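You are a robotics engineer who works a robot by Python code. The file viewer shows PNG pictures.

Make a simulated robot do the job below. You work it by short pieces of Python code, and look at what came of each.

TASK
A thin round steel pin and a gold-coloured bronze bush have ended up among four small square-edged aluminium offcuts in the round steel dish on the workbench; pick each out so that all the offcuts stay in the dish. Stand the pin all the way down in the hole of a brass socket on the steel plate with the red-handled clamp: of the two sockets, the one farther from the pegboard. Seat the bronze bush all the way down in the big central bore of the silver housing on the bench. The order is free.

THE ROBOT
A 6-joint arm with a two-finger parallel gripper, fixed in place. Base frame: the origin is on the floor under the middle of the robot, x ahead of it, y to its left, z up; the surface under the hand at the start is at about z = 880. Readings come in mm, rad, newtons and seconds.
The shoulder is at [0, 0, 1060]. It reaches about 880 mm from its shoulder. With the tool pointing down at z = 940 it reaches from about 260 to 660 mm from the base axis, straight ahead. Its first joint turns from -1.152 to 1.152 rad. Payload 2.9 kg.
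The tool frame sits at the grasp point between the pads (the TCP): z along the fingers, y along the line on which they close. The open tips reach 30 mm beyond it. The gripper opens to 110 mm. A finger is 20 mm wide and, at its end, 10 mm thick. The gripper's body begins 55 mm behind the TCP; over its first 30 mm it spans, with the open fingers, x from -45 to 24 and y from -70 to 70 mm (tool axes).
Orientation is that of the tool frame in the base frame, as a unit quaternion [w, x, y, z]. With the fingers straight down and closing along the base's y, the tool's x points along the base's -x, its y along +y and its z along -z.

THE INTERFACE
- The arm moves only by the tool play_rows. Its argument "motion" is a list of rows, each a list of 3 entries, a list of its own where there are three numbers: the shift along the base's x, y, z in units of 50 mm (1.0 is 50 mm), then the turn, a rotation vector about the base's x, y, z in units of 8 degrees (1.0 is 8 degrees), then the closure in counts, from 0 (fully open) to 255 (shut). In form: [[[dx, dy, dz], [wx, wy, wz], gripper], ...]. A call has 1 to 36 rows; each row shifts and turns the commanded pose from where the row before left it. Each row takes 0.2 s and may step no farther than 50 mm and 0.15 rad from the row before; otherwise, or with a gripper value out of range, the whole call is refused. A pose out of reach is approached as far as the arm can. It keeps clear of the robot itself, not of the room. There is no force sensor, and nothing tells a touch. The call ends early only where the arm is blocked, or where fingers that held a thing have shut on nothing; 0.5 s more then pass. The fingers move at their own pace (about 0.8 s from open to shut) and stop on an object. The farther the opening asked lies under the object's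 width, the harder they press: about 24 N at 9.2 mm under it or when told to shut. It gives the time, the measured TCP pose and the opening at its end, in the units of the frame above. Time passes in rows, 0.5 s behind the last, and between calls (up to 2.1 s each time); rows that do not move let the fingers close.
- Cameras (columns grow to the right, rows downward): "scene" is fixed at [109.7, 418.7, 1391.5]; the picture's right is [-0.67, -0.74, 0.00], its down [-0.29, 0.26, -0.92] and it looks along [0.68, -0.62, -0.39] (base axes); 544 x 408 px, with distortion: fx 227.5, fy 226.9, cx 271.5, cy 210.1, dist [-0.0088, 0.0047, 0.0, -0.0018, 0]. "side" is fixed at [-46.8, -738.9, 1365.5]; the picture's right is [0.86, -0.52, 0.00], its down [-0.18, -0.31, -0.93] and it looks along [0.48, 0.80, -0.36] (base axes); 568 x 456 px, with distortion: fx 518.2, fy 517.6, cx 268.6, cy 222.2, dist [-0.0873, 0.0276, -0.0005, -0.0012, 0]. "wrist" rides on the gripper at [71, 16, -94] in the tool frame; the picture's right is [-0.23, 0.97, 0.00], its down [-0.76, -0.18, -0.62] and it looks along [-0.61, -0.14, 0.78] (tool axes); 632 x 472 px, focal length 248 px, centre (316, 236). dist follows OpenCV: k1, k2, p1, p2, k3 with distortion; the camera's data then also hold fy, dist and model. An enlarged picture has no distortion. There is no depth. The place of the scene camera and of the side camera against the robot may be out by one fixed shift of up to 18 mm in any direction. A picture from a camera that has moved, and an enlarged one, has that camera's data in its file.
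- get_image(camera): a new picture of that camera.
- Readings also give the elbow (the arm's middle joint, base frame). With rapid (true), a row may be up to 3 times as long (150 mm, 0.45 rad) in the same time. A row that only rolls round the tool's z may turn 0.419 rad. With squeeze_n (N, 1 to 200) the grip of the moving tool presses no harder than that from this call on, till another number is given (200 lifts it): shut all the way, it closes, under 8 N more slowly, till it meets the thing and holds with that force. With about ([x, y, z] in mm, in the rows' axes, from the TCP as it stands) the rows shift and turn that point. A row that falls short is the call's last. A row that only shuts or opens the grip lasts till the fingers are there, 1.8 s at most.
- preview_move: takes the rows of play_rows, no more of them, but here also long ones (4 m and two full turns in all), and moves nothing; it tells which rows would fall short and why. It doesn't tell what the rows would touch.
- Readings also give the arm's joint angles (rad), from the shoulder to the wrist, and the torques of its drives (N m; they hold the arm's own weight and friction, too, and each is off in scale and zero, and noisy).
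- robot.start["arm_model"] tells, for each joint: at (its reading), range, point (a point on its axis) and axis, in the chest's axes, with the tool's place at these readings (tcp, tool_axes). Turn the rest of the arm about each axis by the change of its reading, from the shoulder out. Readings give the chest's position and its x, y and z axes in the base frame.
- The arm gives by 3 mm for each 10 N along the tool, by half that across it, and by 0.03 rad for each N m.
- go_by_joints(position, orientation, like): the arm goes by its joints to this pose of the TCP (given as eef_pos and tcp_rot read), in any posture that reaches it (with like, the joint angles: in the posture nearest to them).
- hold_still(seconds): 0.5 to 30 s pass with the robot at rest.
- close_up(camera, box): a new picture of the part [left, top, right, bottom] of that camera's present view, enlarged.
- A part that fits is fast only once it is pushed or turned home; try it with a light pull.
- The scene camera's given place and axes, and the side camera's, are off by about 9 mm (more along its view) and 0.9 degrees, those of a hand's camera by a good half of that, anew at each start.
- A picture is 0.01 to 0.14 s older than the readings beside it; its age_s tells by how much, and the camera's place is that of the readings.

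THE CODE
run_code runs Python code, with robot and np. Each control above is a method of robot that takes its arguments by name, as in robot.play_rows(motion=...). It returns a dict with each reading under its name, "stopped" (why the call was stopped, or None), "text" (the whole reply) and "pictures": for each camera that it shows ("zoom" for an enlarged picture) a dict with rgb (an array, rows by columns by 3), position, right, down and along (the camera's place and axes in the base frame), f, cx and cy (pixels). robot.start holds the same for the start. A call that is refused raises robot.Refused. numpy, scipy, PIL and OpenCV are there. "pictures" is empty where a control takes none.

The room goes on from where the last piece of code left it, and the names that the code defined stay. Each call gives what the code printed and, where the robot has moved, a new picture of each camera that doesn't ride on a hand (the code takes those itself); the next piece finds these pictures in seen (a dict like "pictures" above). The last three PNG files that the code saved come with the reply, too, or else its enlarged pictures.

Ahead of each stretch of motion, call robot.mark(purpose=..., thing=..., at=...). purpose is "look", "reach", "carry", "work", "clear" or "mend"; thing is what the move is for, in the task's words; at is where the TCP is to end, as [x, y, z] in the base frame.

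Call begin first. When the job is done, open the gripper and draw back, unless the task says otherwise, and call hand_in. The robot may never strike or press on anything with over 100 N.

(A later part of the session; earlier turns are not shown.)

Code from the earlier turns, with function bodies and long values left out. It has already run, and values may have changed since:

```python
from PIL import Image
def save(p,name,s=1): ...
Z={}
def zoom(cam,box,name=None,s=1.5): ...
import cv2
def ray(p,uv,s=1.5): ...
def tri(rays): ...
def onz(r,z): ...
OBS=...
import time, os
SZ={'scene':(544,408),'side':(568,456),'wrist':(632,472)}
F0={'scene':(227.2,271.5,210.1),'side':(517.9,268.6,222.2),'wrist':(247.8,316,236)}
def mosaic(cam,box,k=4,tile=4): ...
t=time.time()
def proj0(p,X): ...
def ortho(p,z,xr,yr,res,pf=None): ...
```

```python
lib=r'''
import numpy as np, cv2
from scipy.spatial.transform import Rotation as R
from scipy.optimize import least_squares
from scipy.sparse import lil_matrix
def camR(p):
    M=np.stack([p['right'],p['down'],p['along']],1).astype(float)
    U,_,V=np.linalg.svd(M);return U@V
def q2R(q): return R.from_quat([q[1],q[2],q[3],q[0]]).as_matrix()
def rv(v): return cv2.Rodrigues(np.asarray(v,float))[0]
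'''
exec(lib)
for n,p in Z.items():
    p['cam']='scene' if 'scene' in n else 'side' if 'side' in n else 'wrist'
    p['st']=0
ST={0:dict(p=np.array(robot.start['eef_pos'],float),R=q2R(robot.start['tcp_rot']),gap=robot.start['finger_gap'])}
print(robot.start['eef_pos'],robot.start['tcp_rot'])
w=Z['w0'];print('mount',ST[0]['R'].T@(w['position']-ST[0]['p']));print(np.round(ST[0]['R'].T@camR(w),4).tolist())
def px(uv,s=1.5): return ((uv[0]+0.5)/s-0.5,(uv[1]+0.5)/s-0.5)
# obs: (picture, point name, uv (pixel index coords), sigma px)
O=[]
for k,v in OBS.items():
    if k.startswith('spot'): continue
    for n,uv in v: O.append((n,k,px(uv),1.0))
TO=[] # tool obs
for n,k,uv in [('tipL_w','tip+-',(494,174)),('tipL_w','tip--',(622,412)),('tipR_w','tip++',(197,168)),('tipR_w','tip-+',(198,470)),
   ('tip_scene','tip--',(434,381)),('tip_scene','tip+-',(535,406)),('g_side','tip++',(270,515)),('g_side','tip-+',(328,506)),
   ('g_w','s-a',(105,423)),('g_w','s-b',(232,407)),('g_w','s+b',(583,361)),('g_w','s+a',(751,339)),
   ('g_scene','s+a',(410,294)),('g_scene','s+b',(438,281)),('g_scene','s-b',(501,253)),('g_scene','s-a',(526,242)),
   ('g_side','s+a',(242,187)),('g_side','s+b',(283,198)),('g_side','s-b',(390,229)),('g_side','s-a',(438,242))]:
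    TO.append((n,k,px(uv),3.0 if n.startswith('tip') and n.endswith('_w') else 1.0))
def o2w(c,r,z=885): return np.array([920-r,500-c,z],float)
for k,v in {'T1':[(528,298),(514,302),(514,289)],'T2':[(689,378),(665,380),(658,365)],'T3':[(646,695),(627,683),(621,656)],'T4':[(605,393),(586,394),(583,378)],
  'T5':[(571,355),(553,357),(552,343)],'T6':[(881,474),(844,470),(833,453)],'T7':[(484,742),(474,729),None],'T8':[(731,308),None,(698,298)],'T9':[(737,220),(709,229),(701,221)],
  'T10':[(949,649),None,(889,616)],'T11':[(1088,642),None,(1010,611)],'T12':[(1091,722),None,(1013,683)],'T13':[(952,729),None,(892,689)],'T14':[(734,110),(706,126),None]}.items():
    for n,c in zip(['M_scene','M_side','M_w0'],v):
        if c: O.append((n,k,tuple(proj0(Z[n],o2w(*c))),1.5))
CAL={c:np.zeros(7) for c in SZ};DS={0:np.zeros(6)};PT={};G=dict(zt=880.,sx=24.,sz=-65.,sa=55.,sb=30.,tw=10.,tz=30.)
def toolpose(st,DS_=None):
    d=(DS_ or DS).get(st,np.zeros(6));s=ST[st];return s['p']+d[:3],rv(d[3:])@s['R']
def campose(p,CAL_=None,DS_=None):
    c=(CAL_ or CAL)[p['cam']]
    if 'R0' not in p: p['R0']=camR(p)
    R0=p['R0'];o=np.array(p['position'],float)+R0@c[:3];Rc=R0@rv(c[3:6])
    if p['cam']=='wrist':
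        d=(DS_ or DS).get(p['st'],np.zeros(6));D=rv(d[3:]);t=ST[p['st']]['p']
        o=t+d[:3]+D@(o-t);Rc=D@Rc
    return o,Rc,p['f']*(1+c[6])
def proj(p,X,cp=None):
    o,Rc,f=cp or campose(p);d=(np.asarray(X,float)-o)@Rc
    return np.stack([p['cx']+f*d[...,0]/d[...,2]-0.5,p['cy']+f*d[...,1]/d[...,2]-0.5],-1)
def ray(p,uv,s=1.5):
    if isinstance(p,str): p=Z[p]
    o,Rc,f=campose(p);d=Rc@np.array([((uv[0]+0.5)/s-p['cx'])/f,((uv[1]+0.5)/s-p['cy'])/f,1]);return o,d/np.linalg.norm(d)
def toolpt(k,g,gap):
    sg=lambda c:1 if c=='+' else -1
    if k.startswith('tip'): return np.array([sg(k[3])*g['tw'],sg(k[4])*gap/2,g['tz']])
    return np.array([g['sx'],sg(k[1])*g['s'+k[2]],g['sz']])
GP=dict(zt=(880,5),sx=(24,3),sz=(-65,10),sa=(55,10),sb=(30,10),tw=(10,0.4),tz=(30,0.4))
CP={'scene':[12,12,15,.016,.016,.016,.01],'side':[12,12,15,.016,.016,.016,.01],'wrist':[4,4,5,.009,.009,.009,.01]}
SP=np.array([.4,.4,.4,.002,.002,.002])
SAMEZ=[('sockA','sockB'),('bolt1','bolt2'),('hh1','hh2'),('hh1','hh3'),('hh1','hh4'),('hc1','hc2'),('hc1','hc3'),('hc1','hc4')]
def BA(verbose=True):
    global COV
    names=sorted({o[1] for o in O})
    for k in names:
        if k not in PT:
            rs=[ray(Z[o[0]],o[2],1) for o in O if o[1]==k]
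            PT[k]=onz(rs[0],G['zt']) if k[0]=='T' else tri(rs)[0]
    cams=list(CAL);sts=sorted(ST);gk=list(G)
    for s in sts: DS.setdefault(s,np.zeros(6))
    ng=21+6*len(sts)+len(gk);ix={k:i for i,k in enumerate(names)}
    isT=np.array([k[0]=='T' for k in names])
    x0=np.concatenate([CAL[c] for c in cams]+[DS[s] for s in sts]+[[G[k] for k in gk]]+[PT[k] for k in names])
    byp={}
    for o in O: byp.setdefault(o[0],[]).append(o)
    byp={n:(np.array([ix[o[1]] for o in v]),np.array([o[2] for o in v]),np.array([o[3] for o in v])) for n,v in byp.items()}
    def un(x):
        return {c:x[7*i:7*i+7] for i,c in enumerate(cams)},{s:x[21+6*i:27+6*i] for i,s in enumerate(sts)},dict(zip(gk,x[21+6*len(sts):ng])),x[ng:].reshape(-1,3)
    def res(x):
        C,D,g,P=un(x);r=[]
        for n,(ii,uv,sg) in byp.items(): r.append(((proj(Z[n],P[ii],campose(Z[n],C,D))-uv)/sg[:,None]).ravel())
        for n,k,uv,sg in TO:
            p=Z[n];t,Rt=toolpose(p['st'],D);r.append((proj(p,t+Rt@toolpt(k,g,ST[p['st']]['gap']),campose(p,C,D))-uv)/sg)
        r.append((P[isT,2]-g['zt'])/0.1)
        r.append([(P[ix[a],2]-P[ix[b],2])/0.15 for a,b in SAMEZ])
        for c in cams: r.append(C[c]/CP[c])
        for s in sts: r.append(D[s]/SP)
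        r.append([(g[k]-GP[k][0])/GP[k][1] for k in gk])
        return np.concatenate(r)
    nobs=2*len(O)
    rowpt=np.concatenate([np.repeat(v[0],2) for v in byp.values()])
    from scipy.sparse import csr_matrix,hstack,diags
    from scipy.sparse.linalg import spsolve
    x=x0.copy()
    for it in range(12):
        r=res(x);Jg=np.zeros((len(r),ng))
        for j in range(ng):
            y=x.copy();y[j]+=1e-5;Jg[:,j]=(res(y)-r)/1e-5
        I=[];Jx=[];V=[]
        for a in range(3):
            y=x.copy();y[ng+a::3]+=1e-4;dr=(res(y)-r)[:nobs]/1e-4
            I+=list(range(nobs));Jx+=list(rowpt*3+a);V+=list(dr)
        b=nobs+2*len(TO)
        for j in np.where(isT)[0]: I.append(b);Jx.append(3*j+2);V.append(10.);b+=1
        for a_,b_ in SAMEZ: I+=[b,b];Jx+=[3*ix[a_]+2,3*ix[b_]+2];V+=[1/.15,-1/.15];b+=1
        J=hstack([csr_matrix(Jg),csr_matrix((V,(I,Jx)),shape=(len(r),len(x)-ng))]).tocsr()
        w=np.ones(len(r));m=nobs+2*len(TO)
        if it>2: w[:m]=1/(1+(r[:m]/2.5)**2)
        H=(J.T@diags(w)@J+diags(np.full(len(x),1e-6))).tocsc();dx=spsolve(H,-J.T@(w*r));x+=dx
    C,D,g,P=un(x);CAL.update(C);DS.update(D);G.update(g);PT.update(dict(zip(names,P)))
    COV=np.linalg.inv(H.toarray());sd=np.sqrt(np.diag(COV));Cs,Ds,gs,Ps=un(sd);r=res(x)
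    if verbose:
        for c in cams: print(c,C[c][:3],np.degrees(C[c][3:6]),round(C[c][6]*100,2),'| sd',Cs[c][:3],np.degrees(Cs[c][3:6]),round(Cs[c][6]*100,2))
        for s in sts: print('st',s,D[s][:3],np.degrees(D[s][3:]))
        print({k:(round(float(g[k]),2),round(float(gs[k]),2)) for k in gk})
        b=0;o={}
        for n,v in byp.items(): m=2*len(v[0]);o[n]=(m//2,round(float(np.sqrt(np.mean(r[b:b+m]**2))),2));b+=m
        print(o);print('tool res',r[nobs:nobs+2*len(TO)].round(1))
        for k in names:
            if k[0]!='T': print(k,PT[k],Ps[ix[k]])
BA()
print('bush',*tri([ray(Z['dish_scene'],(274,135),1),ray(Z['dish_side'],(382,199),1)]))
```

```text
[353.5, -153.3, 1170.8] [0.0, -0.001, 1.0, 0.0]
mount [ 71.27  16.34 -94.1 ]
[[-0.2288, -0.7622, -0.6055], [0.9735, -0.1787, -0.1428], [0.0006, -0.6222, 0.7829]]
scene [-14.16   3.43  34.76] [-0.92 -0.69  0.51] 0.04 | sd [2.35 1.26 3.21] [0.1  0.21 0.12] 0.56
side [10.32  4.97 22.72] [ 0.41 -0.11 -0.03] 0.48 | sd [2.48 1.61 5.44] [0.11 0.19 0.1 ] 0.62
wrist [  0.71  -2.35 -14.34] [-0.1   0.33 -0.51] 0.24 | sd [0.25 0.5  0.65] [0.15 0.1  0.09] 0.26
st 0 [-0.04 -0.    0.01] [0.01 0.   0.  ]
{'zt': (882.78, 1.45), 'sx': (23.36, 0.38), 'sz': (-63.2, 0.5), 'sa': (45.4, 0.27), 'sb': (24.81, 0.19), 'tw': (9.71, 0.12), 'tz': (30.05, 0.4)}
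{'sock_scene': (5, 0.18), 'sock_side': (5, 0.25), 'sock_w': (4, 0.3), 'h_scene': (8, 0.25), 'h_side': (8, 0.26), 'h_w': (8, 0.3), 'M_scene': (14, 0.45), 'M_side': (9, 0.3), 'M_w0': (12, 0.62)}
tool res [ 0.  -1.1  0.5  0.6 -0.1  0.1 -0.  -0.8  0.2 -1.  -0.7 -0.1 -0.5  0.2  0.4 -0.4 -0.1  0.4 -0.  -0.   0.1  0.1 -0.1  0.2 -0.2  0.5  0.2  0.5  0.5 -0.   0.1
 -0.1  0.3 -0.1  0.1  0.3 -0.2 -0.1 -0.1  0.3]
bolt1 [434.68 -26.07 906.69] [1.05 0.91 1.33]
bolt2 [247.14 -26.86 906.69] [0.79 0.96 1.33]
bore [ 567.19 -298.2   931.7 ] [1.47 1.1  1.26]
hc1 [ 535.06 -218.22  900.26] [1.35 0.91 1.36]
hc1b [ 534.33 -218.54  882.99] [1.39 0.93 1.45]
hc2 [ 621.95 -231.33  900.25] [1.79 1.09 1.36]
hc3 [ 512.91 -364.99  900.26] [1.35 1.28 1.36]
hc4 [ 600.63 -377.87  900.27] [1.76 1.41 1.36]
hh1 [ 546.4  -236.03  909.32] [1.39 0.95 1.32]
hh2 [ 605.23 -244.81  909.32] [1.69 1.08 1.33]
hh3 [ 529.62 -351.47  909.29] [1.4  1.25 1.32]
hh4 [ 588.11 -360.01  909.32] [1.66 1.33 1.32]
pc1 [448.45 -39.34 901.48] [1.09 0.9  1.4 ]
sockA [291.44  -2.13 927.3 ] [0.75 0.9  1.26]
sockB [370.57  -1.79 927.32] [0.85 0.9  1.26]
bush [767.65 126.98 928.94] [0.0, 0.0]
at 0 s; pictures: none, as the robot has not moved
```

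```python
CP={'scene':[12,12,25,.016,.016,.016,.003],'side':[12,12,25,.016,.016,.016,.003],'wrist':[4,4,12,.009,.009,.009,.003]}
BA()
cur=0
def zoom(cam,box,name=None,s=1.5):
    r=robot.close_up(camera=cam,box=[float(b) for b in box]); p=r['pictures']['zoom'];p['cam']=cam;p['st']=cur
    if name:
        Z[name]=p
        if s: save(p,name+'.png',s)
    return p
zoom('scene',[185,242,240,283],'d1_scene',2)
zoom('side',[322,200,392,256],'d1_side',2)
```

```text
scene [-14.06   3.47  35.39] [-0.91 -0.69  0.52] -0.01 | sd [2.1  1.21 2.63] [0.09 0.17 0.11] 0.27
side [10.63  5.24 26.67] [ 0.45 -0.13 -0.02] 0.06 | sd [2.36 1.53 3.63] [0.11 0.18 0.09] 0.28
wrist [  0.71  -2.36 -14.25] [-0.11  0.33 -0.51] 0.17 | sd [0.25 0.48 0.59] [0.14 0.09 0.09] 0.2
st 0 [-0.03 -0.   -0.01] [ 0.04  0.   -0.01]
{'zt': (883.12, 1.43), 'sx': (23.34, 0.36), 'sz': (-63.16, 0.5), 'sa': (45.39, 0.26), 'sb': (24.81, 0.19), 'tw': (9.7, 0.12), 'tz': (30.0, 0.4)}
{'sock_scene': (5, 0.18), 'sock_side': (5, 0.25), 'sock_w': (4, 0.31), 'h_scene': (8, 0.24), 'h_side': (8, 0.25), 'h_w': (8, 0.31), 'M_scene': (14, 0.45), 'M_side': (9, 0.3), 'M_w0': (12, 0.62)}
tool res [-0.  -1.1  0.4  0.6 -0.1  0.2 -0.  -0.8  0.2 -0.9 -0.7 -0.1 -0.5  0.4  0.4 -0.2 -0.1  0.3  0.  -0.1  0.1  0.1 -0.1  0.1 -0.2  0.4  0.2  0.5  0.5 -0.   0.
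 -0.   0.3 -0.   0.1  0.3 -0.2 -0.2 -0.   0.2]
bolt1 [434.61 -25.97 907.  ] [0.98 0.86 1.32]
bolt2 [247.23 -26.73 907.01] [0.75 0.92 1.32]
bore [ 566.92 -297.94  932.01] [1.39 1.1  1.26]
hc1 [ 534.86 -218.03  900.61] [1.25 0.91 1.36]
hc1b [ 534.16 -218.35  883.31] [1.28 0.92 1.44]
hc2 [ 621.69 -231.13  900.61] [1.66 1.08 1.36]
hc3 [ 512.64 -364.55  900.62] [1.29 1.27 1.36]
hc4 [ 600.22 -377.48  900.63] [1.66 1.41 1.36]
hh1 [ 546.19 -235.83  909.66] [1.29 0.95 1.32]
hh2 [ 604.98 -244.61  909.66] [1.57 1.07 1.33]
hh3 [ 529.35 -351.08  909.64] [1.33 1.24 1.32]
hh4 [ 587.75 -359.66  909.67] [1.57 1.33 1.33]
pc1 [448.38 -39.23 901.8 ] [1.01 0.86 1.39]
sockA [291.48  -2.02 927.61] [0.72 0.86 1.26]
sockB [370.55  -1.7  927.63] [0.81 0.86 1.26]
at 0 s; pictures: d1_scene.png, d1_side.png
```

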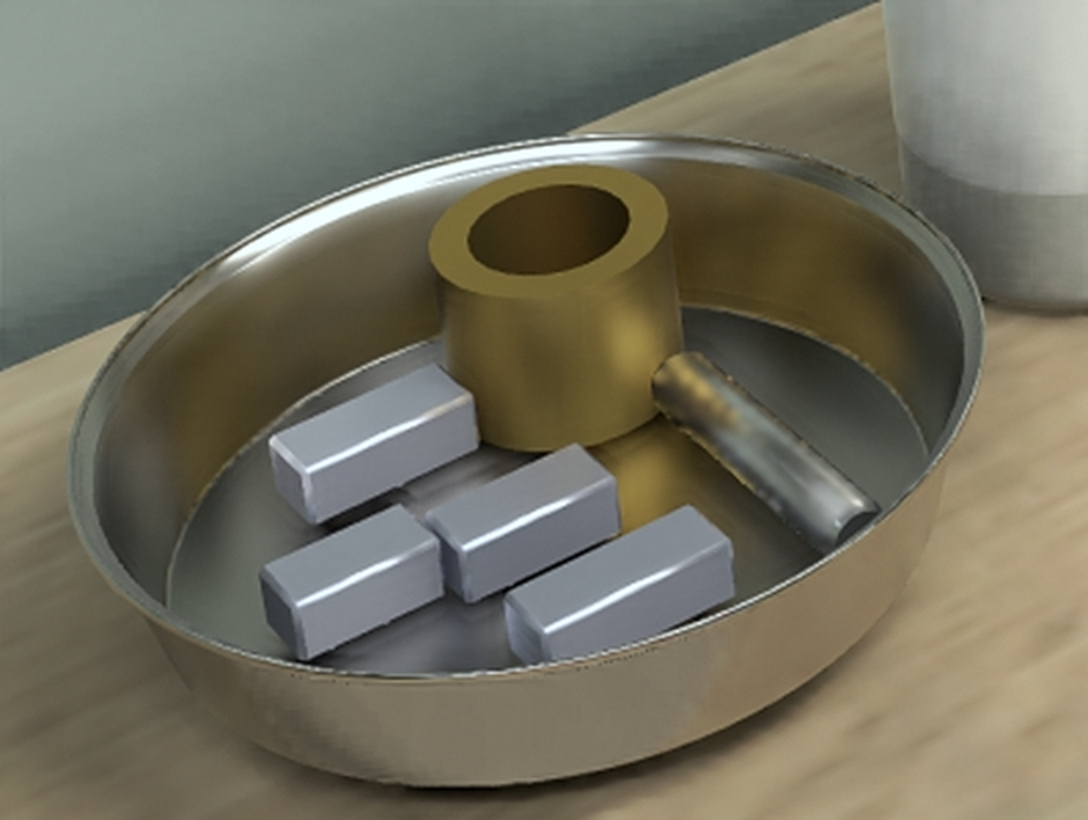

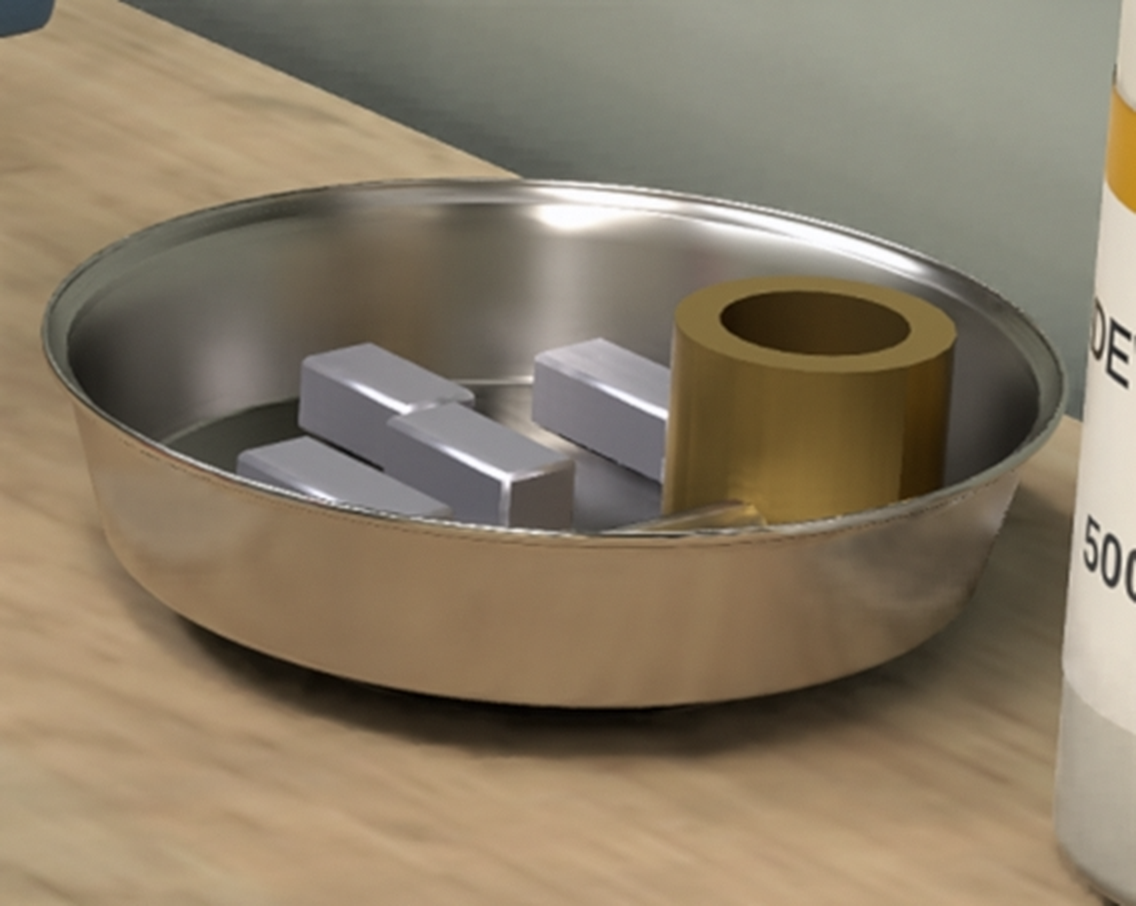

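```python
def fitcirc(obs,z0,fixz=False):
    rs=[ray(n,uv,s) for n,s,pts in obs for uv in pts]
    P=np.array([onz(r,z0) for r in rs]);c=P.mean(0)
    def f(x):
        z=z0 if fixz else x[2]
        return [np.linalg.norm(onz(r,z)[:2]-x[:2])-x[3] for r in rs]
    s=least_squares(f,[c[0],c[1],z0,np.linalg.norm(P-c,axis=1).mean()]);return s.x,round(float(np.sqrt(np.mean(s.fun**2))),2)
bo=fitcirc([('d1_scene',2,[(429,245),(668,210),(580,165),(515,296),(470,193),(625,268)]),('d1_side',2,[(675,317),(957,330),(800,277),(830,371)])],929);print('bush outer',bo)
bi=fitcirc([('d1_scene',2,[(468,240),(630,215),(570,184),(528,275)]),('d1_side',2,[(720,319),(910,328),(805,291),(822,355)])],929);print('bush inner',bi)
rim=fitcirc([('d1_scene',2,[(67,470),(986,320),(620,133),(420,681),(150,310),(300,203),(850,172),(900,505),(700,625),(160,625)]),('d1_side',2,[(41,330),(1069,390),(480,178),(640,542),(200,210),(850,232),(250,492),(950,505)])],925);print('rim',rim)
for nm,a,b in [('o1',(269,441),(602,339)),('o1b',(305,474),(535,358)),('o2',(260,570),(370,343)),('o2b',(297,608),(302,361)),('o3',(579,444),(573,461)),('o3b',(614,479),(503,483)),('o4',(504,596),(307,437))]:
    print(nm,*tri([ray('d1_scene',a,2),ray('d1_side',b,2)]))
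for z in [888,890,892,894,896]:
    print(z,'bush bottom r',[round(float(np.linalg.norm(onz(ray('d1_scene',uv,2),z)[:2]-bo[0][:2])),1) for uv in [(490,444),(530,451),(600,442),(650,417)]],
      fitcirc([('d1_scene',2,[(168,590),(200,500),(270,425),(420,343),(700,307),(850,355),(925,445)])],z,True))
print('sockA hole',fitcirc([('sock_w',1.5,[(280,122),(332,105),(315,82),(297,147)]),('sock_scene',1.5,[(490,385),(542,391),(512,367),(520,409)]),('sock_side',1.5,[(182,249),(230,247)])],PT['sockA'][2],True))
print('sockA out',fitcirc([('sock_w',1.5,[(240,137),(373,88),(328,29),(284,195)])],PT['sockA'][2],True))
print('bore',fitcirc([('h_w',1.5,[(300,432),(485,445),(380,374),(402,508)]),('h_side',1.5,[(336,188),(525,215),(400,154),(460,250)])],PT['bore'][2],True))
for z in [897,899,901]:
    print('pin',z,onz(ray('d1_scene',(678,380),2),z),onz(ray('d1_scene',(860,540),2),z),onz(ray('d1_scene',(790,430),2),z),onz(ray('d1_scene',(745,485),2),z))
print('bottle',onz(ray('d1_scene',(1050,311),2),883),onz(ray('d1_side',(1058,840),2),883))
zoom('scene',[200,195,300,270],'bot_scene');zoom('side',[340,160,470,264],'bot_side')
```

```text
bush outer (array([768.01, 126.99, 929.24,  19.96]), 0.25)
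bush inner (array([767.71, 126.97, 929.38,  13.62]), 0.13)
rim (array([736.07, 147.46, 924.53,  74.75]), 0.94)
o1 [773.14 179.3  908.81] [0.3, 0.3]
o1b [760.09 178.99 908.7 ] [0.1, 0.1]
o2 [741.6  195.71 909.09] [0.2, 0.2]
o2b [728.57 195.54 908.9 ] [0.0, 0.0]
o3 [735.78 141.44 909.24] [0.1, 0.1]
o3b [723.3  141.73 908.64] [0.4, 0.4]
o4 [708.9  169.62 908.96] [0.1, 0.1]
888 bush bottom r [14.9, 9.7, 7.3, 12.8] (array([746.12, 143.13, 888.  ,  63.44]), 0.15)
890 bush bottom r [15.2, 11.4, 9.8, 13.4] (array([743.64, 144.21, 872.53,  63.18]), 0.15)
892 bush bottom r [16.1, 13.5, 12.5, 14.6] (array([741.16, 145.3 , 892.  ,  62.92]), 0.15)
894 bush bottom r [17.3, 15.7, 15.1, 16.2] (array([ 738.67,  146.39, 2063.88,   62.66]), 0.15)
896 bush bottom r [18.9, 18.2, 17.9, 18.1] (array([736.19, 147.48, 896.  ,  62.4 ]), 0.15)
sockA hole (array([291.58,  -2.03, 927.62,   6.37]), 0.19)
sockA out (array([ 291.71,   -2.  , 3844.97,   15.8 ]), 0.01)
bore (array([ 567.53, -297.66, -199.06,   20.51]), 0.17)
pin 897 [755.83 112.55 897.  ] [695.88 112.63 897.  ] [729.89 105.53 897.  ] [721.85 119.19 897.  ]
pin 899 [753.26 113.79 899.  ] [693.56 113.87 899.  ] [727.43 106.8  899.  ] [719.42 120.4  899.  ]
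pin 901 [750.69 115.03 901.  ] [691.24 115.1  901.  ] [724.97 108.07 901.  ] [716.99 121.61 901.  ]
bottle [745.54  42.24 883.  ] [744.49  46.18 883.  ]
at 0 s; pictures: bot_scene.png, bot_side.png
```

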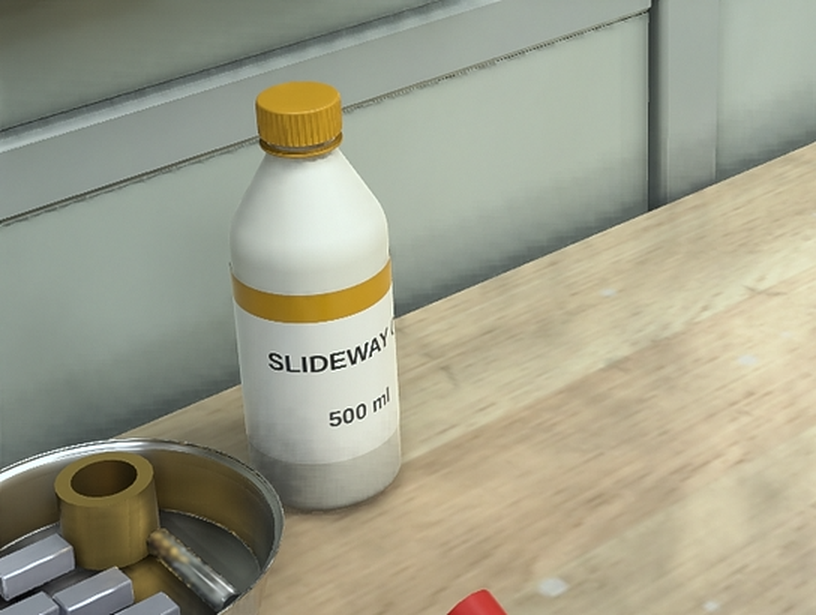

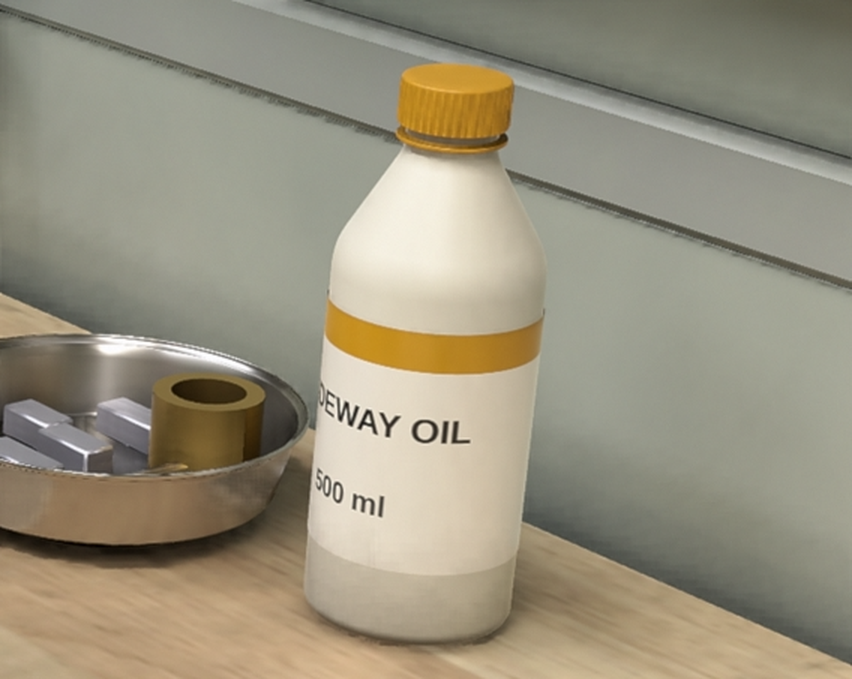

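```python
print('cap',tri([ray('bot_scene',(299,97)),ray('bot_side',(458,78))]))
for z in [899,901,903,905,907,909]:
    print(z,[round(float(np.linalg.norm(onz(ray('h_w',uv),z)[:2]-PT['bore'][:2])),1) for uv in [(350,385),(375,405),(420,415),(460,408),(385,385),(420,393)]])
AM=robot.start['arm_model'];CH=np.array([0,0,1060.])
def FK(q,full=False):
    Rr=np.eye(3);t=np.zeros(3);pts=[]
    for i in range(7):
        a=np.array(AM['axis'][i]);p=np.array(AM['point'][i])
        pts.append(Rr@p+t+CH)
        if np.linalg.norm(a)<.5: continue
        Ri=rv(a/np.linalg.norm(a)*(q[i]-AM['at'][i]));t=t+Rr@(p-Ri@p);Rr=Rr@Ri
    o=(Rr@np.array(AM['tcp'])+t+CH,Rr@np.array(AM['tool_axes']).T)
    return o+(np.array(pts),) if full else o
JI=[0,1,3,4,5,6];LO=np.array(AM['range'])[JI,0];HI=np.array(AM['range'])[JI,1]
def IK(p,Rt,q0=None):
    q0=np.array(AM['at'] if q0 is None else q0,float)
    def f(x):
        q=np.zeros(7);q[JI]=x;a,b=FK(q);return np.r_[a-p,200*R.from_matrix(b@Rt.T).as_rotvec()]
    s=least_squares(f,np.clip(q0[JI],LO+1e-4,HI-1e-4),bounds=(LO,HI));q=np.zeros(7);q[JI]=s.x;return q,float(np.linalg.norm(s.fun))
RD=np.diag([-1.,1,-1])
def ori(lean,yaw=0,roll=0):
    # lean>0: fingers point outward (+x)
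    return rv([0,0,np.radians(yaw)])@rv([0,-np.radians(lean),0])@RD@rv([0,0,np.radians(roll)])
for nm,tip in [('bush',[768,127,917]),('pin',[715,115,900]),('bore',[567,-298,935]),('sock',[291,-2,950])]:
    for lean in ([10,15,20,25,30,35,45,60,70] if nm!='sock' else [-60,-50,-45,-40,-30,-20,0,20,30,45]):
        Rt=ori(lean);q,e=IK(np.array(tip)-Rt[:,2]*24,Rt);print(nm,lean,q,round(e,1))
zoom('scene',[225,255,325,340],'cl_scene');zoom('side',[200,190,310,278],'cl_side')
```

```text
cap (array([ 764.58,   18.87, 1072.35]), [0.0, 0.0])
899 [21.2, 22.6, 22.6, 22.0, 15.4, 15.4]
901 [19.6, 20.7, 20.7, 20.5, 13.6, 13.6]
903 [18.2, 18.9, 18.9, 19.1, 11.9, 11.8]
905 [16.8, 17.1, 17.0, 17.8, 10.1, 10.1]
907 [15.5, 15.3, 15.2, 16.6, 8.5, 8.4]
909 [14.3, 13.5, 13.4, 15.6, 6.9, 6.8]
bush 10 [-0.17  1.39  0.    0.17  0.06  1.25  0.11] 43.8
bush 15 [-0.18  1.39  0.    0.18  0.1   1.21  0.08] 30.4
bush 20 [-0.19  1.4   0.    0.18  0.14  1.16  0.04] 17.3
bush 25 [-0.2   1.4   0.    0.19  0.19  1.11  0.02] 4.3
bush 30 [-0.21  1.24  0.    0.55  0.15  0.83  0.07] 0.0
bush 35 [-0.21  1.16  0.    0.76  0.15  0.62  0.09] 0.0
bush 45 [-0.22  1.08  0.    1.02  0.16  0.27  0.11] 0.0
bush 60 [-0.24  1.06  0.    1.24  0.21 -0.18  0.16] 0.0
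bush 70 [-0.25  1.09  0.    1.31  0.26 -0.46  0.21] 0.0
pin 10 [-0.18  1.39  0.    0.19  0.14  1.37  0.04] 4.6
pin 15 [-0.18  1.23  0.    0.57  0.1   1.09  0.09] 0.0
pin 20 [-0.19  1.13  0.    0.79  0.1   0.88  0.1 ] 0.0
pin 25 [-0.19  1.07  0.    0.95  0.11  0.7   0.11] 0.0
pin 30 [-0.2   1.02  0.    1.07  0.12  0.53  0.12] 0.0
pin 35 [-0.21  0.99  0.    1.18  0.13  0.37  0.12] 0.0
pin 45 [-0.22  0.96  0.    1.35  0.16  0.06  0.15] 0.0
pin 60 [-0.24  0.97  0.    1.51  0.23 -0.37  0.21] 0.0
pin 70 [-0.26  1.03  0.    1.56  0.3  -0.64  0.28] 0.0
bore 10 [ 0.53  0.92  0.    1.08 -0.16  0.99 -0.39] 0.0
bore 15 [ 0.55  0.88  0.    1.18 -0.21  0.85 -0.38] 0.0
bore 20 [ 0.57  0.84  0.    1.28 -0.25  0.71 -0.38] 0.0
bore 25 [ 0.59  0.81  0.    1.37 -0.29  0.58 -0.39] 0.0
bore 30 [ 0.62  0.79  0.    1.44 -0.33  0.45 -0.41] 0.0
bore 35 [ 0.64  0.78  0.    1.52 -0.37  0.32 -0.43] 0.0
bore 45 [ 0.68  0.77  0.    1.63 -0.46  0.07 -0.49] 0.0
bore 60 [ 0.75  0.83  0.    1.75 -0.66 -0.27 -0.65] 0.0
bore 70 [ 0.8   0.91  0.    1.78 -0.85 -0.46 -0.8 ] 0.0
sock -60 [-0.04  0.79  0.    1.73  0.32  1.67 -0.3 ] 0.4
sock -50 [ 0.    0.68  0.    1.82  0.02  1.51 -0.02] 0.0
sock -45 [ 0.    0.62  0.    1.87  0.01  1.43 -0.02] 0.0
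sock -40 [ 0.    0.57  0.    1.92  0.01  1.35 -0.01] 0.0
sock -30 [ 0.    0.46  0.    2.02  0.01  1.18 -0.01] 0.0
sock -20 [ 0.    0.36  0.    2.14  0.    1.   -0.01] 0.0
sock 0 [ 0.01  0.17  0.    2.37  0.    0.6  -0.01] 0.0
sock 20 [ 0.01  0.06  0.    2.57 -0.    0.21 -0.01] 12.3
sock 30 [ 0.01  0.05  0.    2.57 -0.01  0.14 -0.01] 40.0
sock 45 [ 0.02  0.06  0.    2.57 -0.01  0.02 -0.02] 81.4
at 0 s; pictures: cl_scene.png, cl_side.png
```

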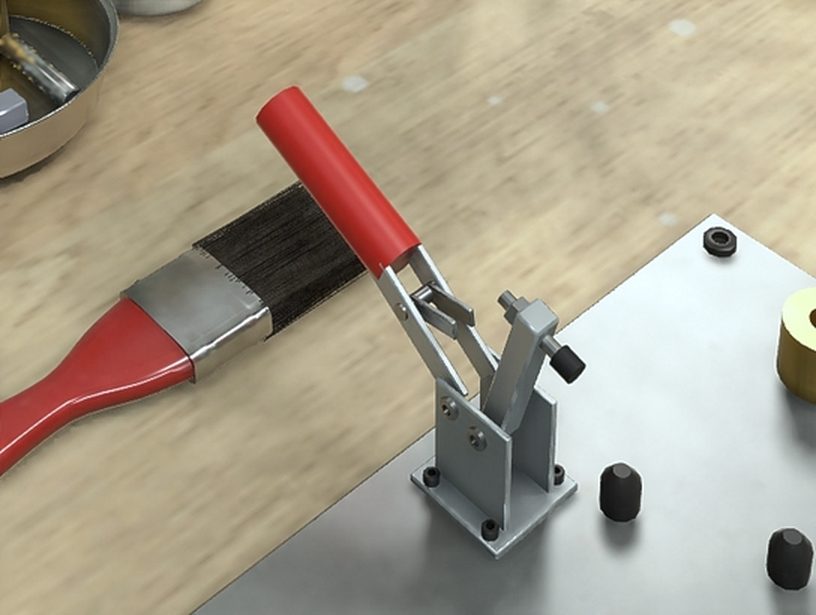

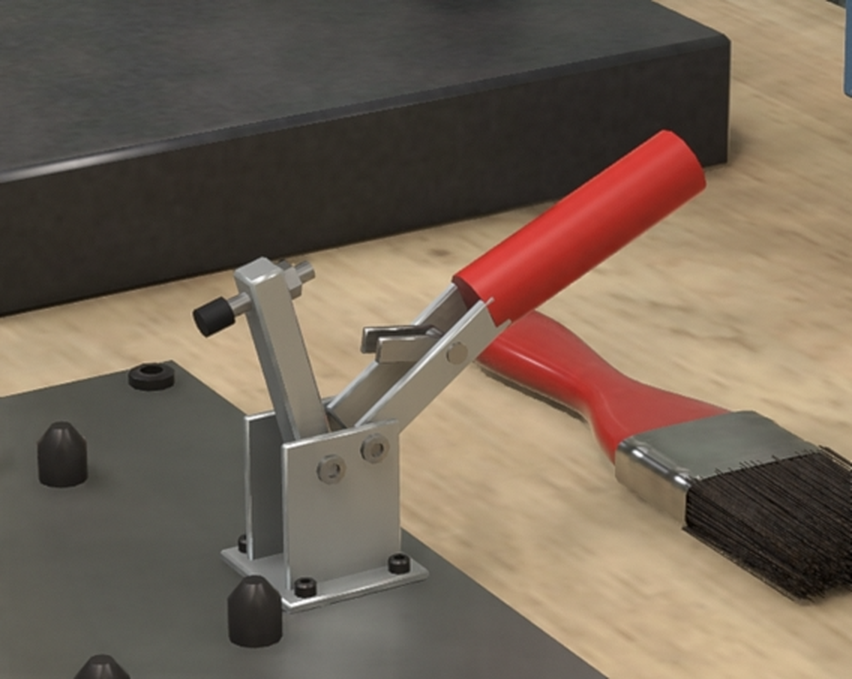

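```python
print('handle end',tri([ray('cl_scene',(278,104)),ray('cl_side',(686,158))]))
print('handle start',tri([ray('cl_scene',(398,262)),ray('cl_side',(475,302))]))
print('arm top',tri([ray('cl_scene',(538,311)),ray('cl_side',(260,268))]))
for nm,uv in [('o4',(690,505)),('o4b',(733,541)),('o4c',(545,632)),('o1',(436,363)),('o1b',(474,395))]: print(nm,onz(ray('d1_scene',uv,2),909))
zoom('scene',[395,130,455,175],'cam_scene');zoom('side',[205,55,305,135],'cam_side')
zoom('scene',[150,100,350,250],'wall_scene')
```

```text
handle end (array([527.86, 120.75, 997.48]), [0.4, 0.4])
handle start (array([462.85, 121.5 , 969.03]), [0.2, 0.2])
arm top (array([399.62, 119.93, 991.83]), [0.2, 0.2])
o4 [708.84 135.87 909.  ]
o4b [695.83 135.45 909.  ]
o4c [696.22 169.14 909.  ]
o1 [773.29 148.39 909.  ]
o1b [760.46 147.89 909.  ]
at 0 s; pictures: cam_scene.png, cam_side.png, wall_scene.png
```

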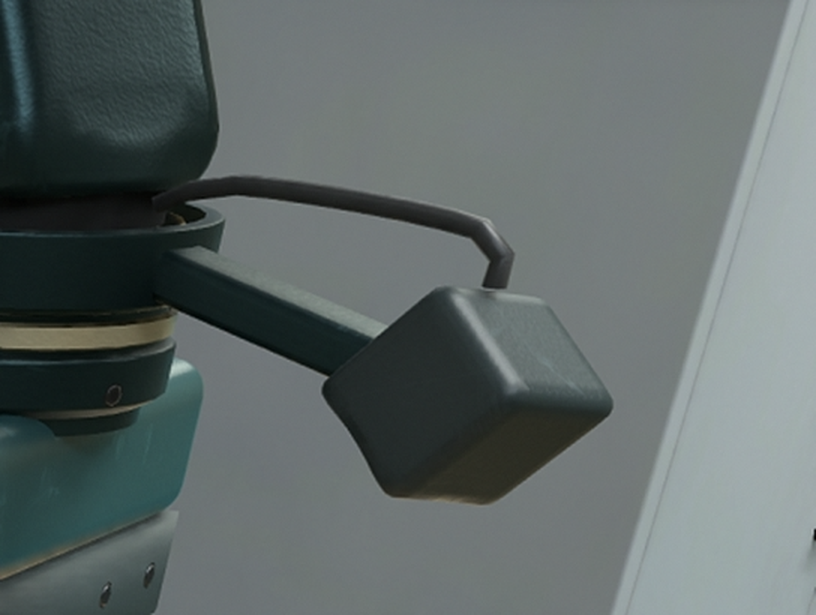

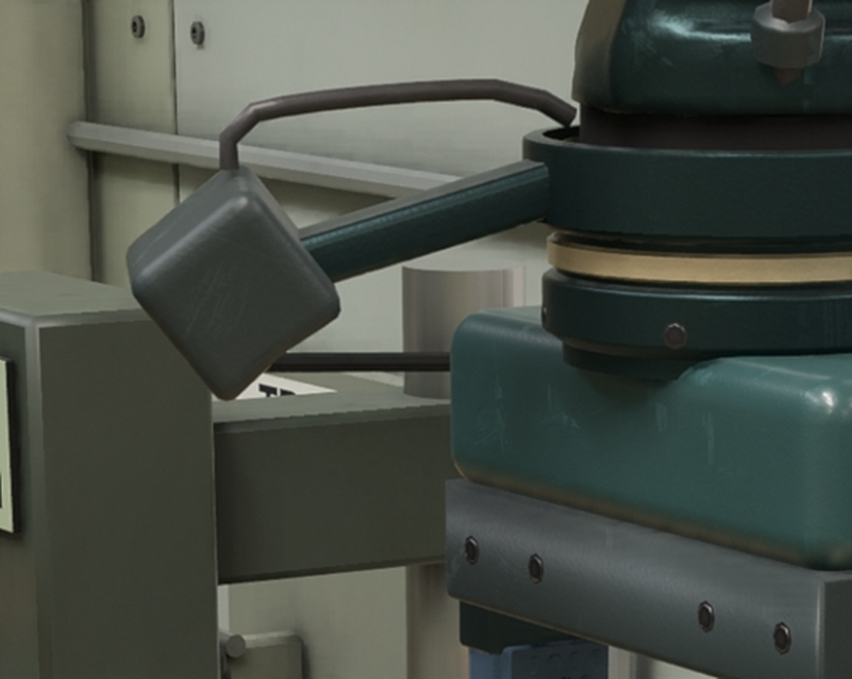

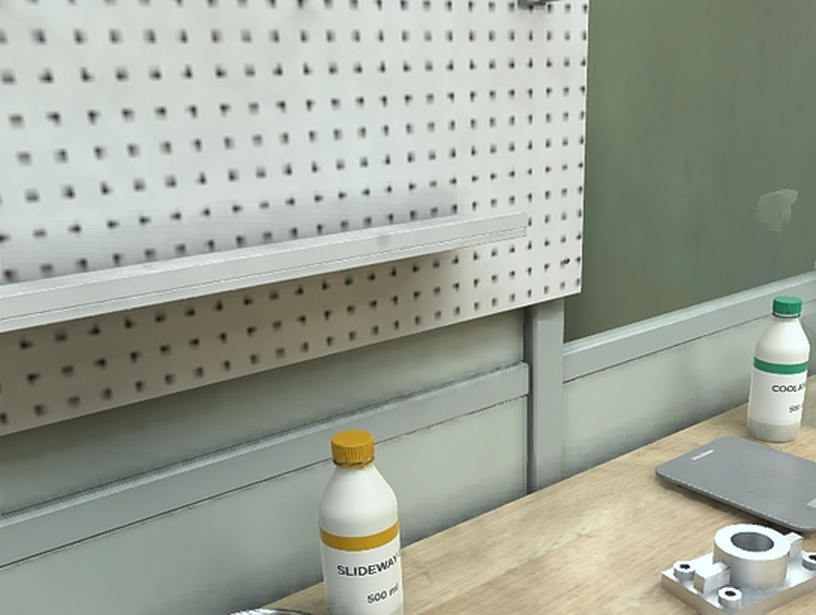

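```python
cc=tri([ray('cam_scene',(465,395)),ray('cam_side',(232,282))]);print(cc,ST[0]['R'].T@(cc[0]-ST[0]['p']))
zoom('side',[460,80,540,144],'shelf_side')
def boxpts(lo,hi,st=3):
    g=np.stack(np.meshgrid(*[np.linspace(a,b,max(2,int((b-a)/st)+1)) for a,b in zip(lo,hi)],indexing='ij'),-1).reshape(-1,3)
    return g[((g==np.array(lo))|(g==np.array(hi))).any(1)]
CAMC=ST[0]['R'].T@(cc[0]-ST[0]['p'])
def toolcloud(gap):
    h=gap/2;d={}
    d['f+']=np.r_[boxpts([-10,h,5],[10,h+10,30],2),boxpts([-10,h,-55],[10,h+15,5],2.5)];d['f-']=d['f+']*[1,-1,1]
    d['body']=boxpts([-45,-70,-130],[28,70,-55],8)
    u=np.random.RandomState(0).randn(200,3);d['cam']=CAMC+25*u/np.linalg.norm(u,axis=1)[:,None]
    d['wrist']=boxpts([-45,-45,-240],[45,45,-130],10)
    return d
def sd_cyl(P,c,r,z0,z1):
    a=np.linalg.norm(P[:,:2]-c,axis=1)-r;b=np.maximum(z0-P[:,2],P[:,2]-z1);return np.hypot(np.maximum(a,0),np.maximum(b,0))+np.minimum(np.maximum(a,b),0)
def sd_cap(P,a,b,r):
    a=np.array(a,float);b=np.array(b,float);t=((P-a)@(b-a)/((b-a)@(b-a))).clip(0,1);return np.linalg.norm(P-a-t[:,None]*(b-a),axis=1)-r
def sd_box(P,lo,hi):
    q=np.maximum(np.array(lo)-P,P-np.array(hi));return np.linalg.norm(np.maximum(q,0),axis=1)+np.minimum(q.max(1),0)
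DISH=dict(c=np.array([736.1,147.5]),zf=896.5,zr=924.5)
def sd_wall(P):
    Q=np.c_[np.linalg.norm(P[:,:2]-DISH['c'],axis=1),np.zeros(len(P)),P[:,2]]
    return np.minimum(sd_cap(Q,[63.3,0,DISH['zf']],[71.5,0,DISH['zr']-3],1),sd_cap(Q,[71.5,0,DISH['zr']-3],[74.5,0,DISH['zr']],1))
OBST={'bottle':lambda P:np.minimum(sd_cyl(P,[764.6,19],35,883,1030),sd_cyl(P,[764.6,19],22,883,1074)),
 'handle':lambda P:sd_cap(P,[420,121,950],[528,121,997.5],13),'clamparm':lambda P:sd_cap(P,[410,120,910],[397,120,990],20),
 'wall':sd_wall,'floor':lambda P:sd_cyl(P,DISH['c'],63,883,DISH['zf']),'table':lambda P:P[:,2]-883,
 'o1':lambda P:sd_box(P,[760,148,896],[773.3,179.3,909]),'o2':lambda P:sd_box(P,[728.5,170,896],[741.6,195.7,909]),
 'o3':lambda P:sd_box(P,[723,141.4,896],[736,170,909]),'o4':lambda P:sd_box(P,[695.8,135.5,896],[709,169.6,909]),
 'bush':lambda P:sd_cyl(P,[767.8,127],20,896,929.3),'pin':lambda P:sd_cap(P,[694,115.5,903],[746,115.5,903],6),
 'sockA':lambda P:sd_cyl(P,PT['sockA'][:2],16,883,928),'sockB':lambda P:sd_cyl(P,PT['sockB'][:2],16,883,928),
 'housing':lambda P:sd_cyl(P,PT['bore'][:2],37,883,932)}
def clear(poses,lim=40):
    out={}
    for p,Rt,g in poses:
        for k,c in toolcloud(g).items():
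            W=c@Rt.T+p
            for n,f in OBST.items(): out[(k,n)]=min(out.get((k,n),1e9),f(W).min())
    return {k:round(float(v),1) for k,v in out.items() if v<lim}
CMD=dict(p=ST[0]['p'].copy(),R=RD.copy(),g=110.)
from scipy.interpolate import PchipInterpolator
def cnt(g): return float(np.clip(round(255*(1-g/110)),0,255))
def plan(wps,n=None,vmax=38,wmax=0.12,ease=True):
    # wps: list of (p,R,gap); smooth path through them from the commanded pose
    W=[(CMD['p'],CMD['R'],CMD['g'])]+[(np.array(p,float),Rt,g) for p,Rt,g in wps]
    d=[max(np.linalg.norm(b[0]-a[0])/vmax,R.from_matrix(b[1]@a[1].T).magnitude()/wmax,1e-3) for a,b in zip(W,W[1:])]
    s=np.r_[0,np.cumsum(d)];Y=np.array([np.r_[w[0],R.from_matrix(w[1]@W[0][1].T).as_rotvec(),w[2]] for w in W])
    f=PchipInterpolator(s,Y);n=n or int(np.ceil(s[-1]+(1.2 if ease else 0)))
    v=np.ones(n)
    if ease and n>2: v=np.minimum(1,np.minimum(np.arange(n)+0.8,np.arange(n)[::-1]+0.8)/2)
    return [(y[:3],rv(y[3:6])@W[0][1],y[6]) for y in f(np.cumsum(v)/v.sum()*s[-1])]
def rows(poses):
    p,Rt=CMD['p'],CMD['R'];o=[]
    for a,b,g in poses:
        o.append([((a-p)/50).tolist(),(np.degrees(R.from_matrix(b@Rt.T).as_rotvec())/8).tolist(),cnt(g)]);p,Rt=a,b
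    return o
LOG=[]
def note_state(r):
    global cur
    cur=max(ST)+1;ST[cur]=dict(p=np.array(r['eef_pos'],float),R=q2R(r['tcp_rot']),gap=r['finger_gap'],q=np.array(r['joint angles']),tau=np.array(r['joint torques']),cp=CMD['p'].copy(),cR=CMD['R'].copy());LOG.append(r)
    print('st',cur,'stopped',r['stopped'],'pos',ST[cur]['p'],'err',ST[cur]['p']-CMD['p'],'rot err',np.degrees(R.from_matrix(ST[cur]['R']@CMD['R'].T).as_rotvec()),'gap',r['finger_gap'],'\n q',r['joint angles'],'tau',r['joint torques'],'t',r['clock'])
def go(poses,**kw):
    r=robot.play_rows(motion=rows(poses),**kw);CMD.update(p=np.array(poses[-1][0],float),R=poses[-1][1],g=poses[-1][2]);note_state(r);return r
RB=ori(32)
def tcp_from_corner(c,Rt): return np.array(c,float)-Rt@np.array([10,0,30.])
GB=tcp_from_corner([763,127,914],RB);print(GB)
P1=GB-RB[:,2]*115
ps=plan([(P1,RB,54)]);print(len(ps),clear(ps));print(robot.preview_move(motion=rows(ps))['text'])
print(clear([(GB-RB[:,2]*d,RB,52) for d in range(0,120,4)]))
```

```text
(array([ 273.69, -135.02, 1282.32]), [0.2, 0.2]) [  79.77   18.44 -111.52]
[755.58 127.   944.74]
14 {}
every row is in reach
{('f+', 'wall'): 23.7, ('f+', 'floor'): 17.5, ('f+', 'table'): 31.0, ('f+', 'o1'): 5.0, ('f+', 'o2'): 22.0, ('f+', 'o3'): 25.5, ('f+', 'bush'): 6.0, ('f+', 'pin'): 36.6, ('f-', 'bottle'): 32.0, ('f-', 'wall'): 1.1, ('f-', 'floor'): 17.5, ('f-', 'table'): 31.0, ('f-', 'bush'): 6.0, ('f-', 'pin'): 18.9, ('body', 'bottle'): 3.0}
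at 0 s; pictures: scene, side, shelf_side.png
```

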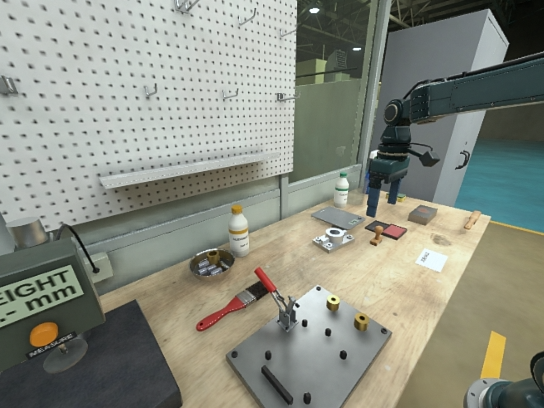

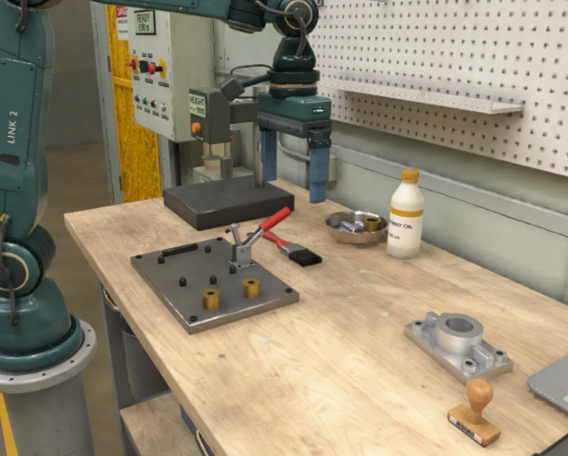

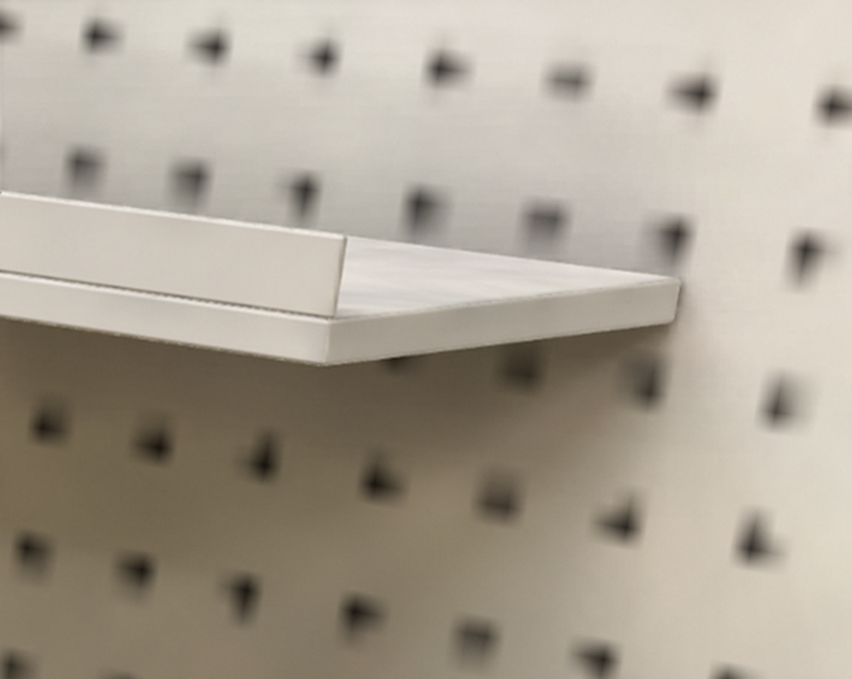

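```python
print('shelf',tri([ray('wall_scene',(525,212)),ray('shelf_side',(343,235))]))
OBST['shelf']=lambda P:sd_box(P,[770,-200,1205],[900,500,1245])
BUSH=np.array([767.8,127,929.3])
def bush_grasp(lean,yaw,zc=914,back=5):
    Rt=ori(lean,yaw);h=np.array([np.cos(np.radians(yaw)),np.sin(np.radians(yaw)),0])
    c=BUSH-back*h;c[2]=zc
    return tcp_from_corner(c,Rt),Rt
for lean,yaw in [(32,-8),(32,-15),(34,-15),(35,-20)]:
    g,Rt=bush_grasp(lean,yaw)
    print(lean,yaw,g,IK(g,Rt),IK(g+[0,0,40],Rt),clear([(g-Rt[:,2]*d,Rt,52) for d in range(0,120,4)]+[(g+[0,0,40],Rt,40)],20))
```

```text
shelf (array([ 748.73, -167.47, 1240.12]), [0.5, 0.5])
32 -8 [755.5  128.73 944.74] (array([-0.24,  1.23,  0.  ,  0.55,  0.29,  0.81,  0.12]), 3.666851820291614e-13) (array([-0.25,  1.22,  0.  ,  0.46,  0.33,  0.91,  0.07]), 1.9144413175088056e-11) {('f+', 'floor'): 17.5, ('f+', 'o1'): 5.0, ('f+', 'bush'): 6.0, ('f-', 'wall'): 2.6, ('f-', 'floor'): 17.5, ('f-', 'bush'): 6.0, ('f-', 'pin'): 15.9, ('body', 'bottle'): 5.4}
32 -15 [755.81 130.21 944.74] (array([-0.28,  1.33,  0.  ,  0.36,  0.46,  0.91,  0.09]), 3.085167911101493e-13) (array([-0.28,  1.32,  0.  ,  0.25,  0.53,  1.01,  0.01]), 2.9678497577540814) {('f+', 'wall'): 16.8, ('f+', 'floor'): 17.5, ('f+', 'o1'): 5.0, ('f+', 'bush'): 6.0, ('f-', 'wall'): 4.0, ('f-', 'floor'): 17.5, ('f-', 'bush'): 6.0, ('f-', 'pin'): 13.4, ('body', 'bottle'): 10.1}
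34 -15 [754.77 130.49 944.46] (array([-0.28,  1.26,  0.  ,  0.52,  0.42,  0.79,  0.15]), 2.65504950936542e-13) (array([-0.29,  1.25,  0.  ,  0.4 ,  0.49,  0.91,  0.07]), 9.159159514086744e-14) {('f+', 'wall'): 17.3, ('f+', 'floor'): 17.5, ('f+', 'o1'): 5.0, ('f+', 'bush'): 6.0, ('f-', 'wall'): 4.6, ('f-', 'floor'): 17.5, ('f-', 'bush'): 6.0, ('f-', 'pin'): 13.4, ('body', 'bottle'): 12.4}
35 -20 [754.63 131.79 944.31] (array([-0.31,  1.32,  0.  ,  0.39,  0.55,  0.84,  0.13]), 1.445704195747914e-13) (array([-0.31,  1.32,  0.  ,  0.27,  0.63,  0.94,  0.03]), 2.5742738080263354) {('f+', 'wall'): 15.4, ('f+', 'floor'): 17.5, ('f+', 'o1'): 5.0, ('f+', 'bush'): 6.0, ('f-', 'wall'): 6.2, ('f-', 'floor'): 17.5, ('f-', 'bush'): 6.0, ('f-', 'pin'): 11.7, ('body', 'bottle'): 18.7}
at 0 s; pictures: none, as the robot has not moved
```

```python
OBST['shelf']=lambda P:sd_box(P,[745,-170,1215],[900,500,1245])
GB,RB=bush_grasp(35,-13)
P1=GB-RB[:,2]*110
ps=plan([(P1,RB,52)]);print(len(ps),clear(ps));print(robot.preview_move(motion=rows(ps))['text'])
robot.mark(purpose='reach',thing='bronze bush',at=GB.tolist())
r=go(ps)
def shot(name,cam='wrist',s=1.5):
    p=robot.get_image(camera=cam)['pictures'][cam];p['cam']=cam;p['st']=cur;Z[name]=p
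    if s: save(p,name+'.png',s)
    return p
p=shot('w1');print(r['pictures'].keys(),p['position'],ST[cur]['R'].T@(p['position']-ST[cur]['p']))
```

```text
14 {}
every row is in reach
st 1 stopped None pos [ 691.4  145.6 1035.1] err [-1.27  1.25  0.68] rot err [-0.14  0.01  0.08] gap 51.2 
 q [-0.328, 0.885, 0.0, 1.009, 0.398, 0.674, 0.211] tau [-0.19, -17.87, 0.36, -6.05, 0.21, -0.59, 0.07] t 3.5
dict_keys([]) [ 585.8  187.6 1071.3] [ 71.18  17.24 -94.14]
at 4 s; pictures: scene, side, w1.png
```

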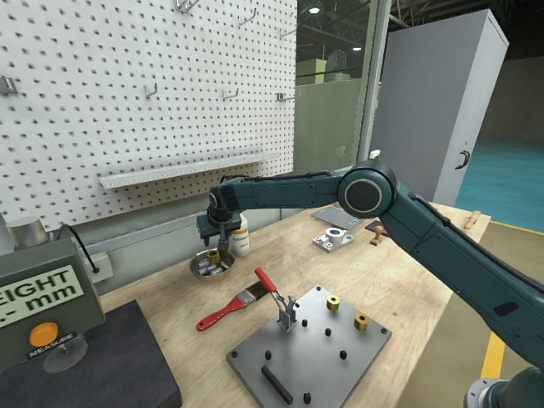

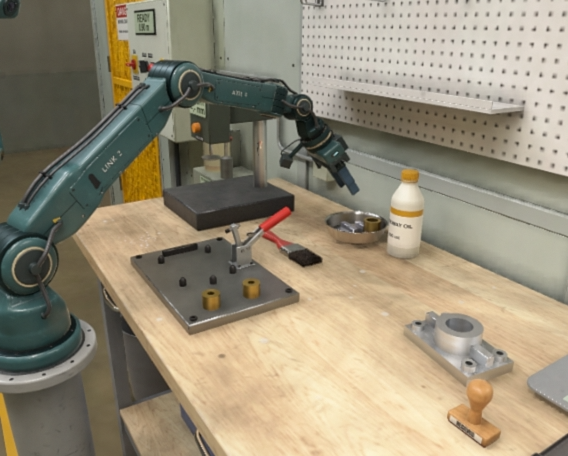

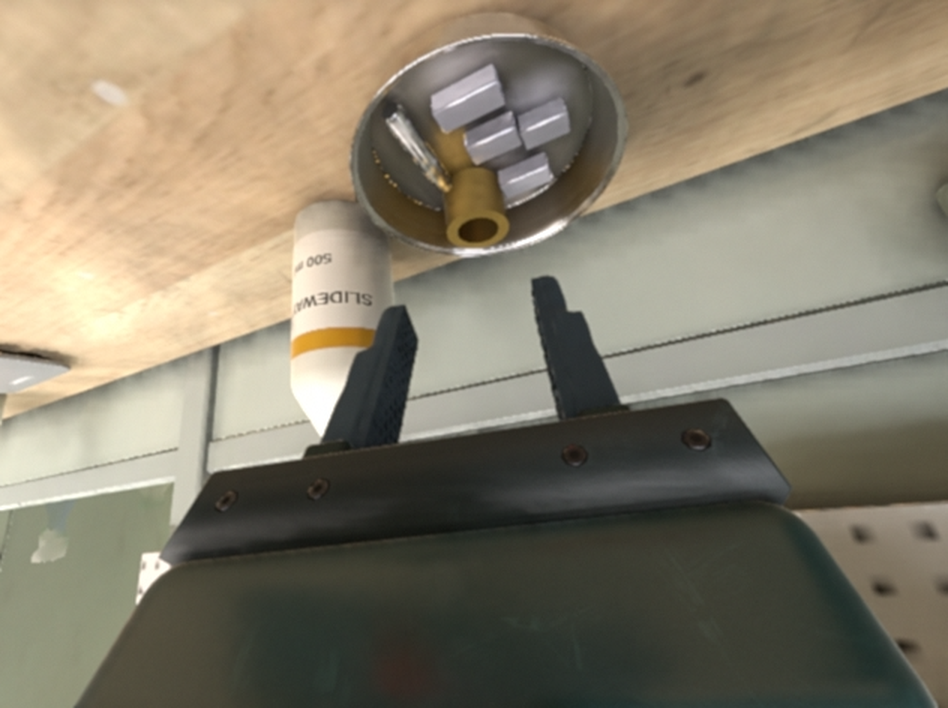

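```python
r=robot.get_image(camera='wrist');print(r.keys(),r['text'])
MR=ST[0]['R'].T@camR(Z['w0']);MP=ST[0]['R'].T@(Z['w0']['position']-ST[0]['p'])
def settle():
    p=robot.get_image(camera='wrist')['pictures']['wrist'];Rt=camR(p)@MR.T;t=p['position']-Rt@MP
    print('settled pos',t,'shift',t-ST[cur]['p'],'err',t-CMD['p'],'rot err',np.degrees(R.from_matrix(Rt@CMD['R'].T).as_rotvec()))
    ST[cur].update(p=t,R=Rt)
settle()
zoom('wrist',[205,0,445,180],'d_w1')
zoom('scene',[185,200,255,253],'g1_scene');zoom('side',[275,125,375,205],'g1_side')
```

```text
dict_keys(['stopped', 'text', 'taken', 'pictures']) taken
settled pos [ 691.66  146.37 1035.31] shift [0.26 0.77 0.21] err [-1.01  2.02  0.9 ] rot err [-0.25 -0.02  0.06]
at 4 s; pictures: d_w1.png, g1_scene.png, g1_side.png
```

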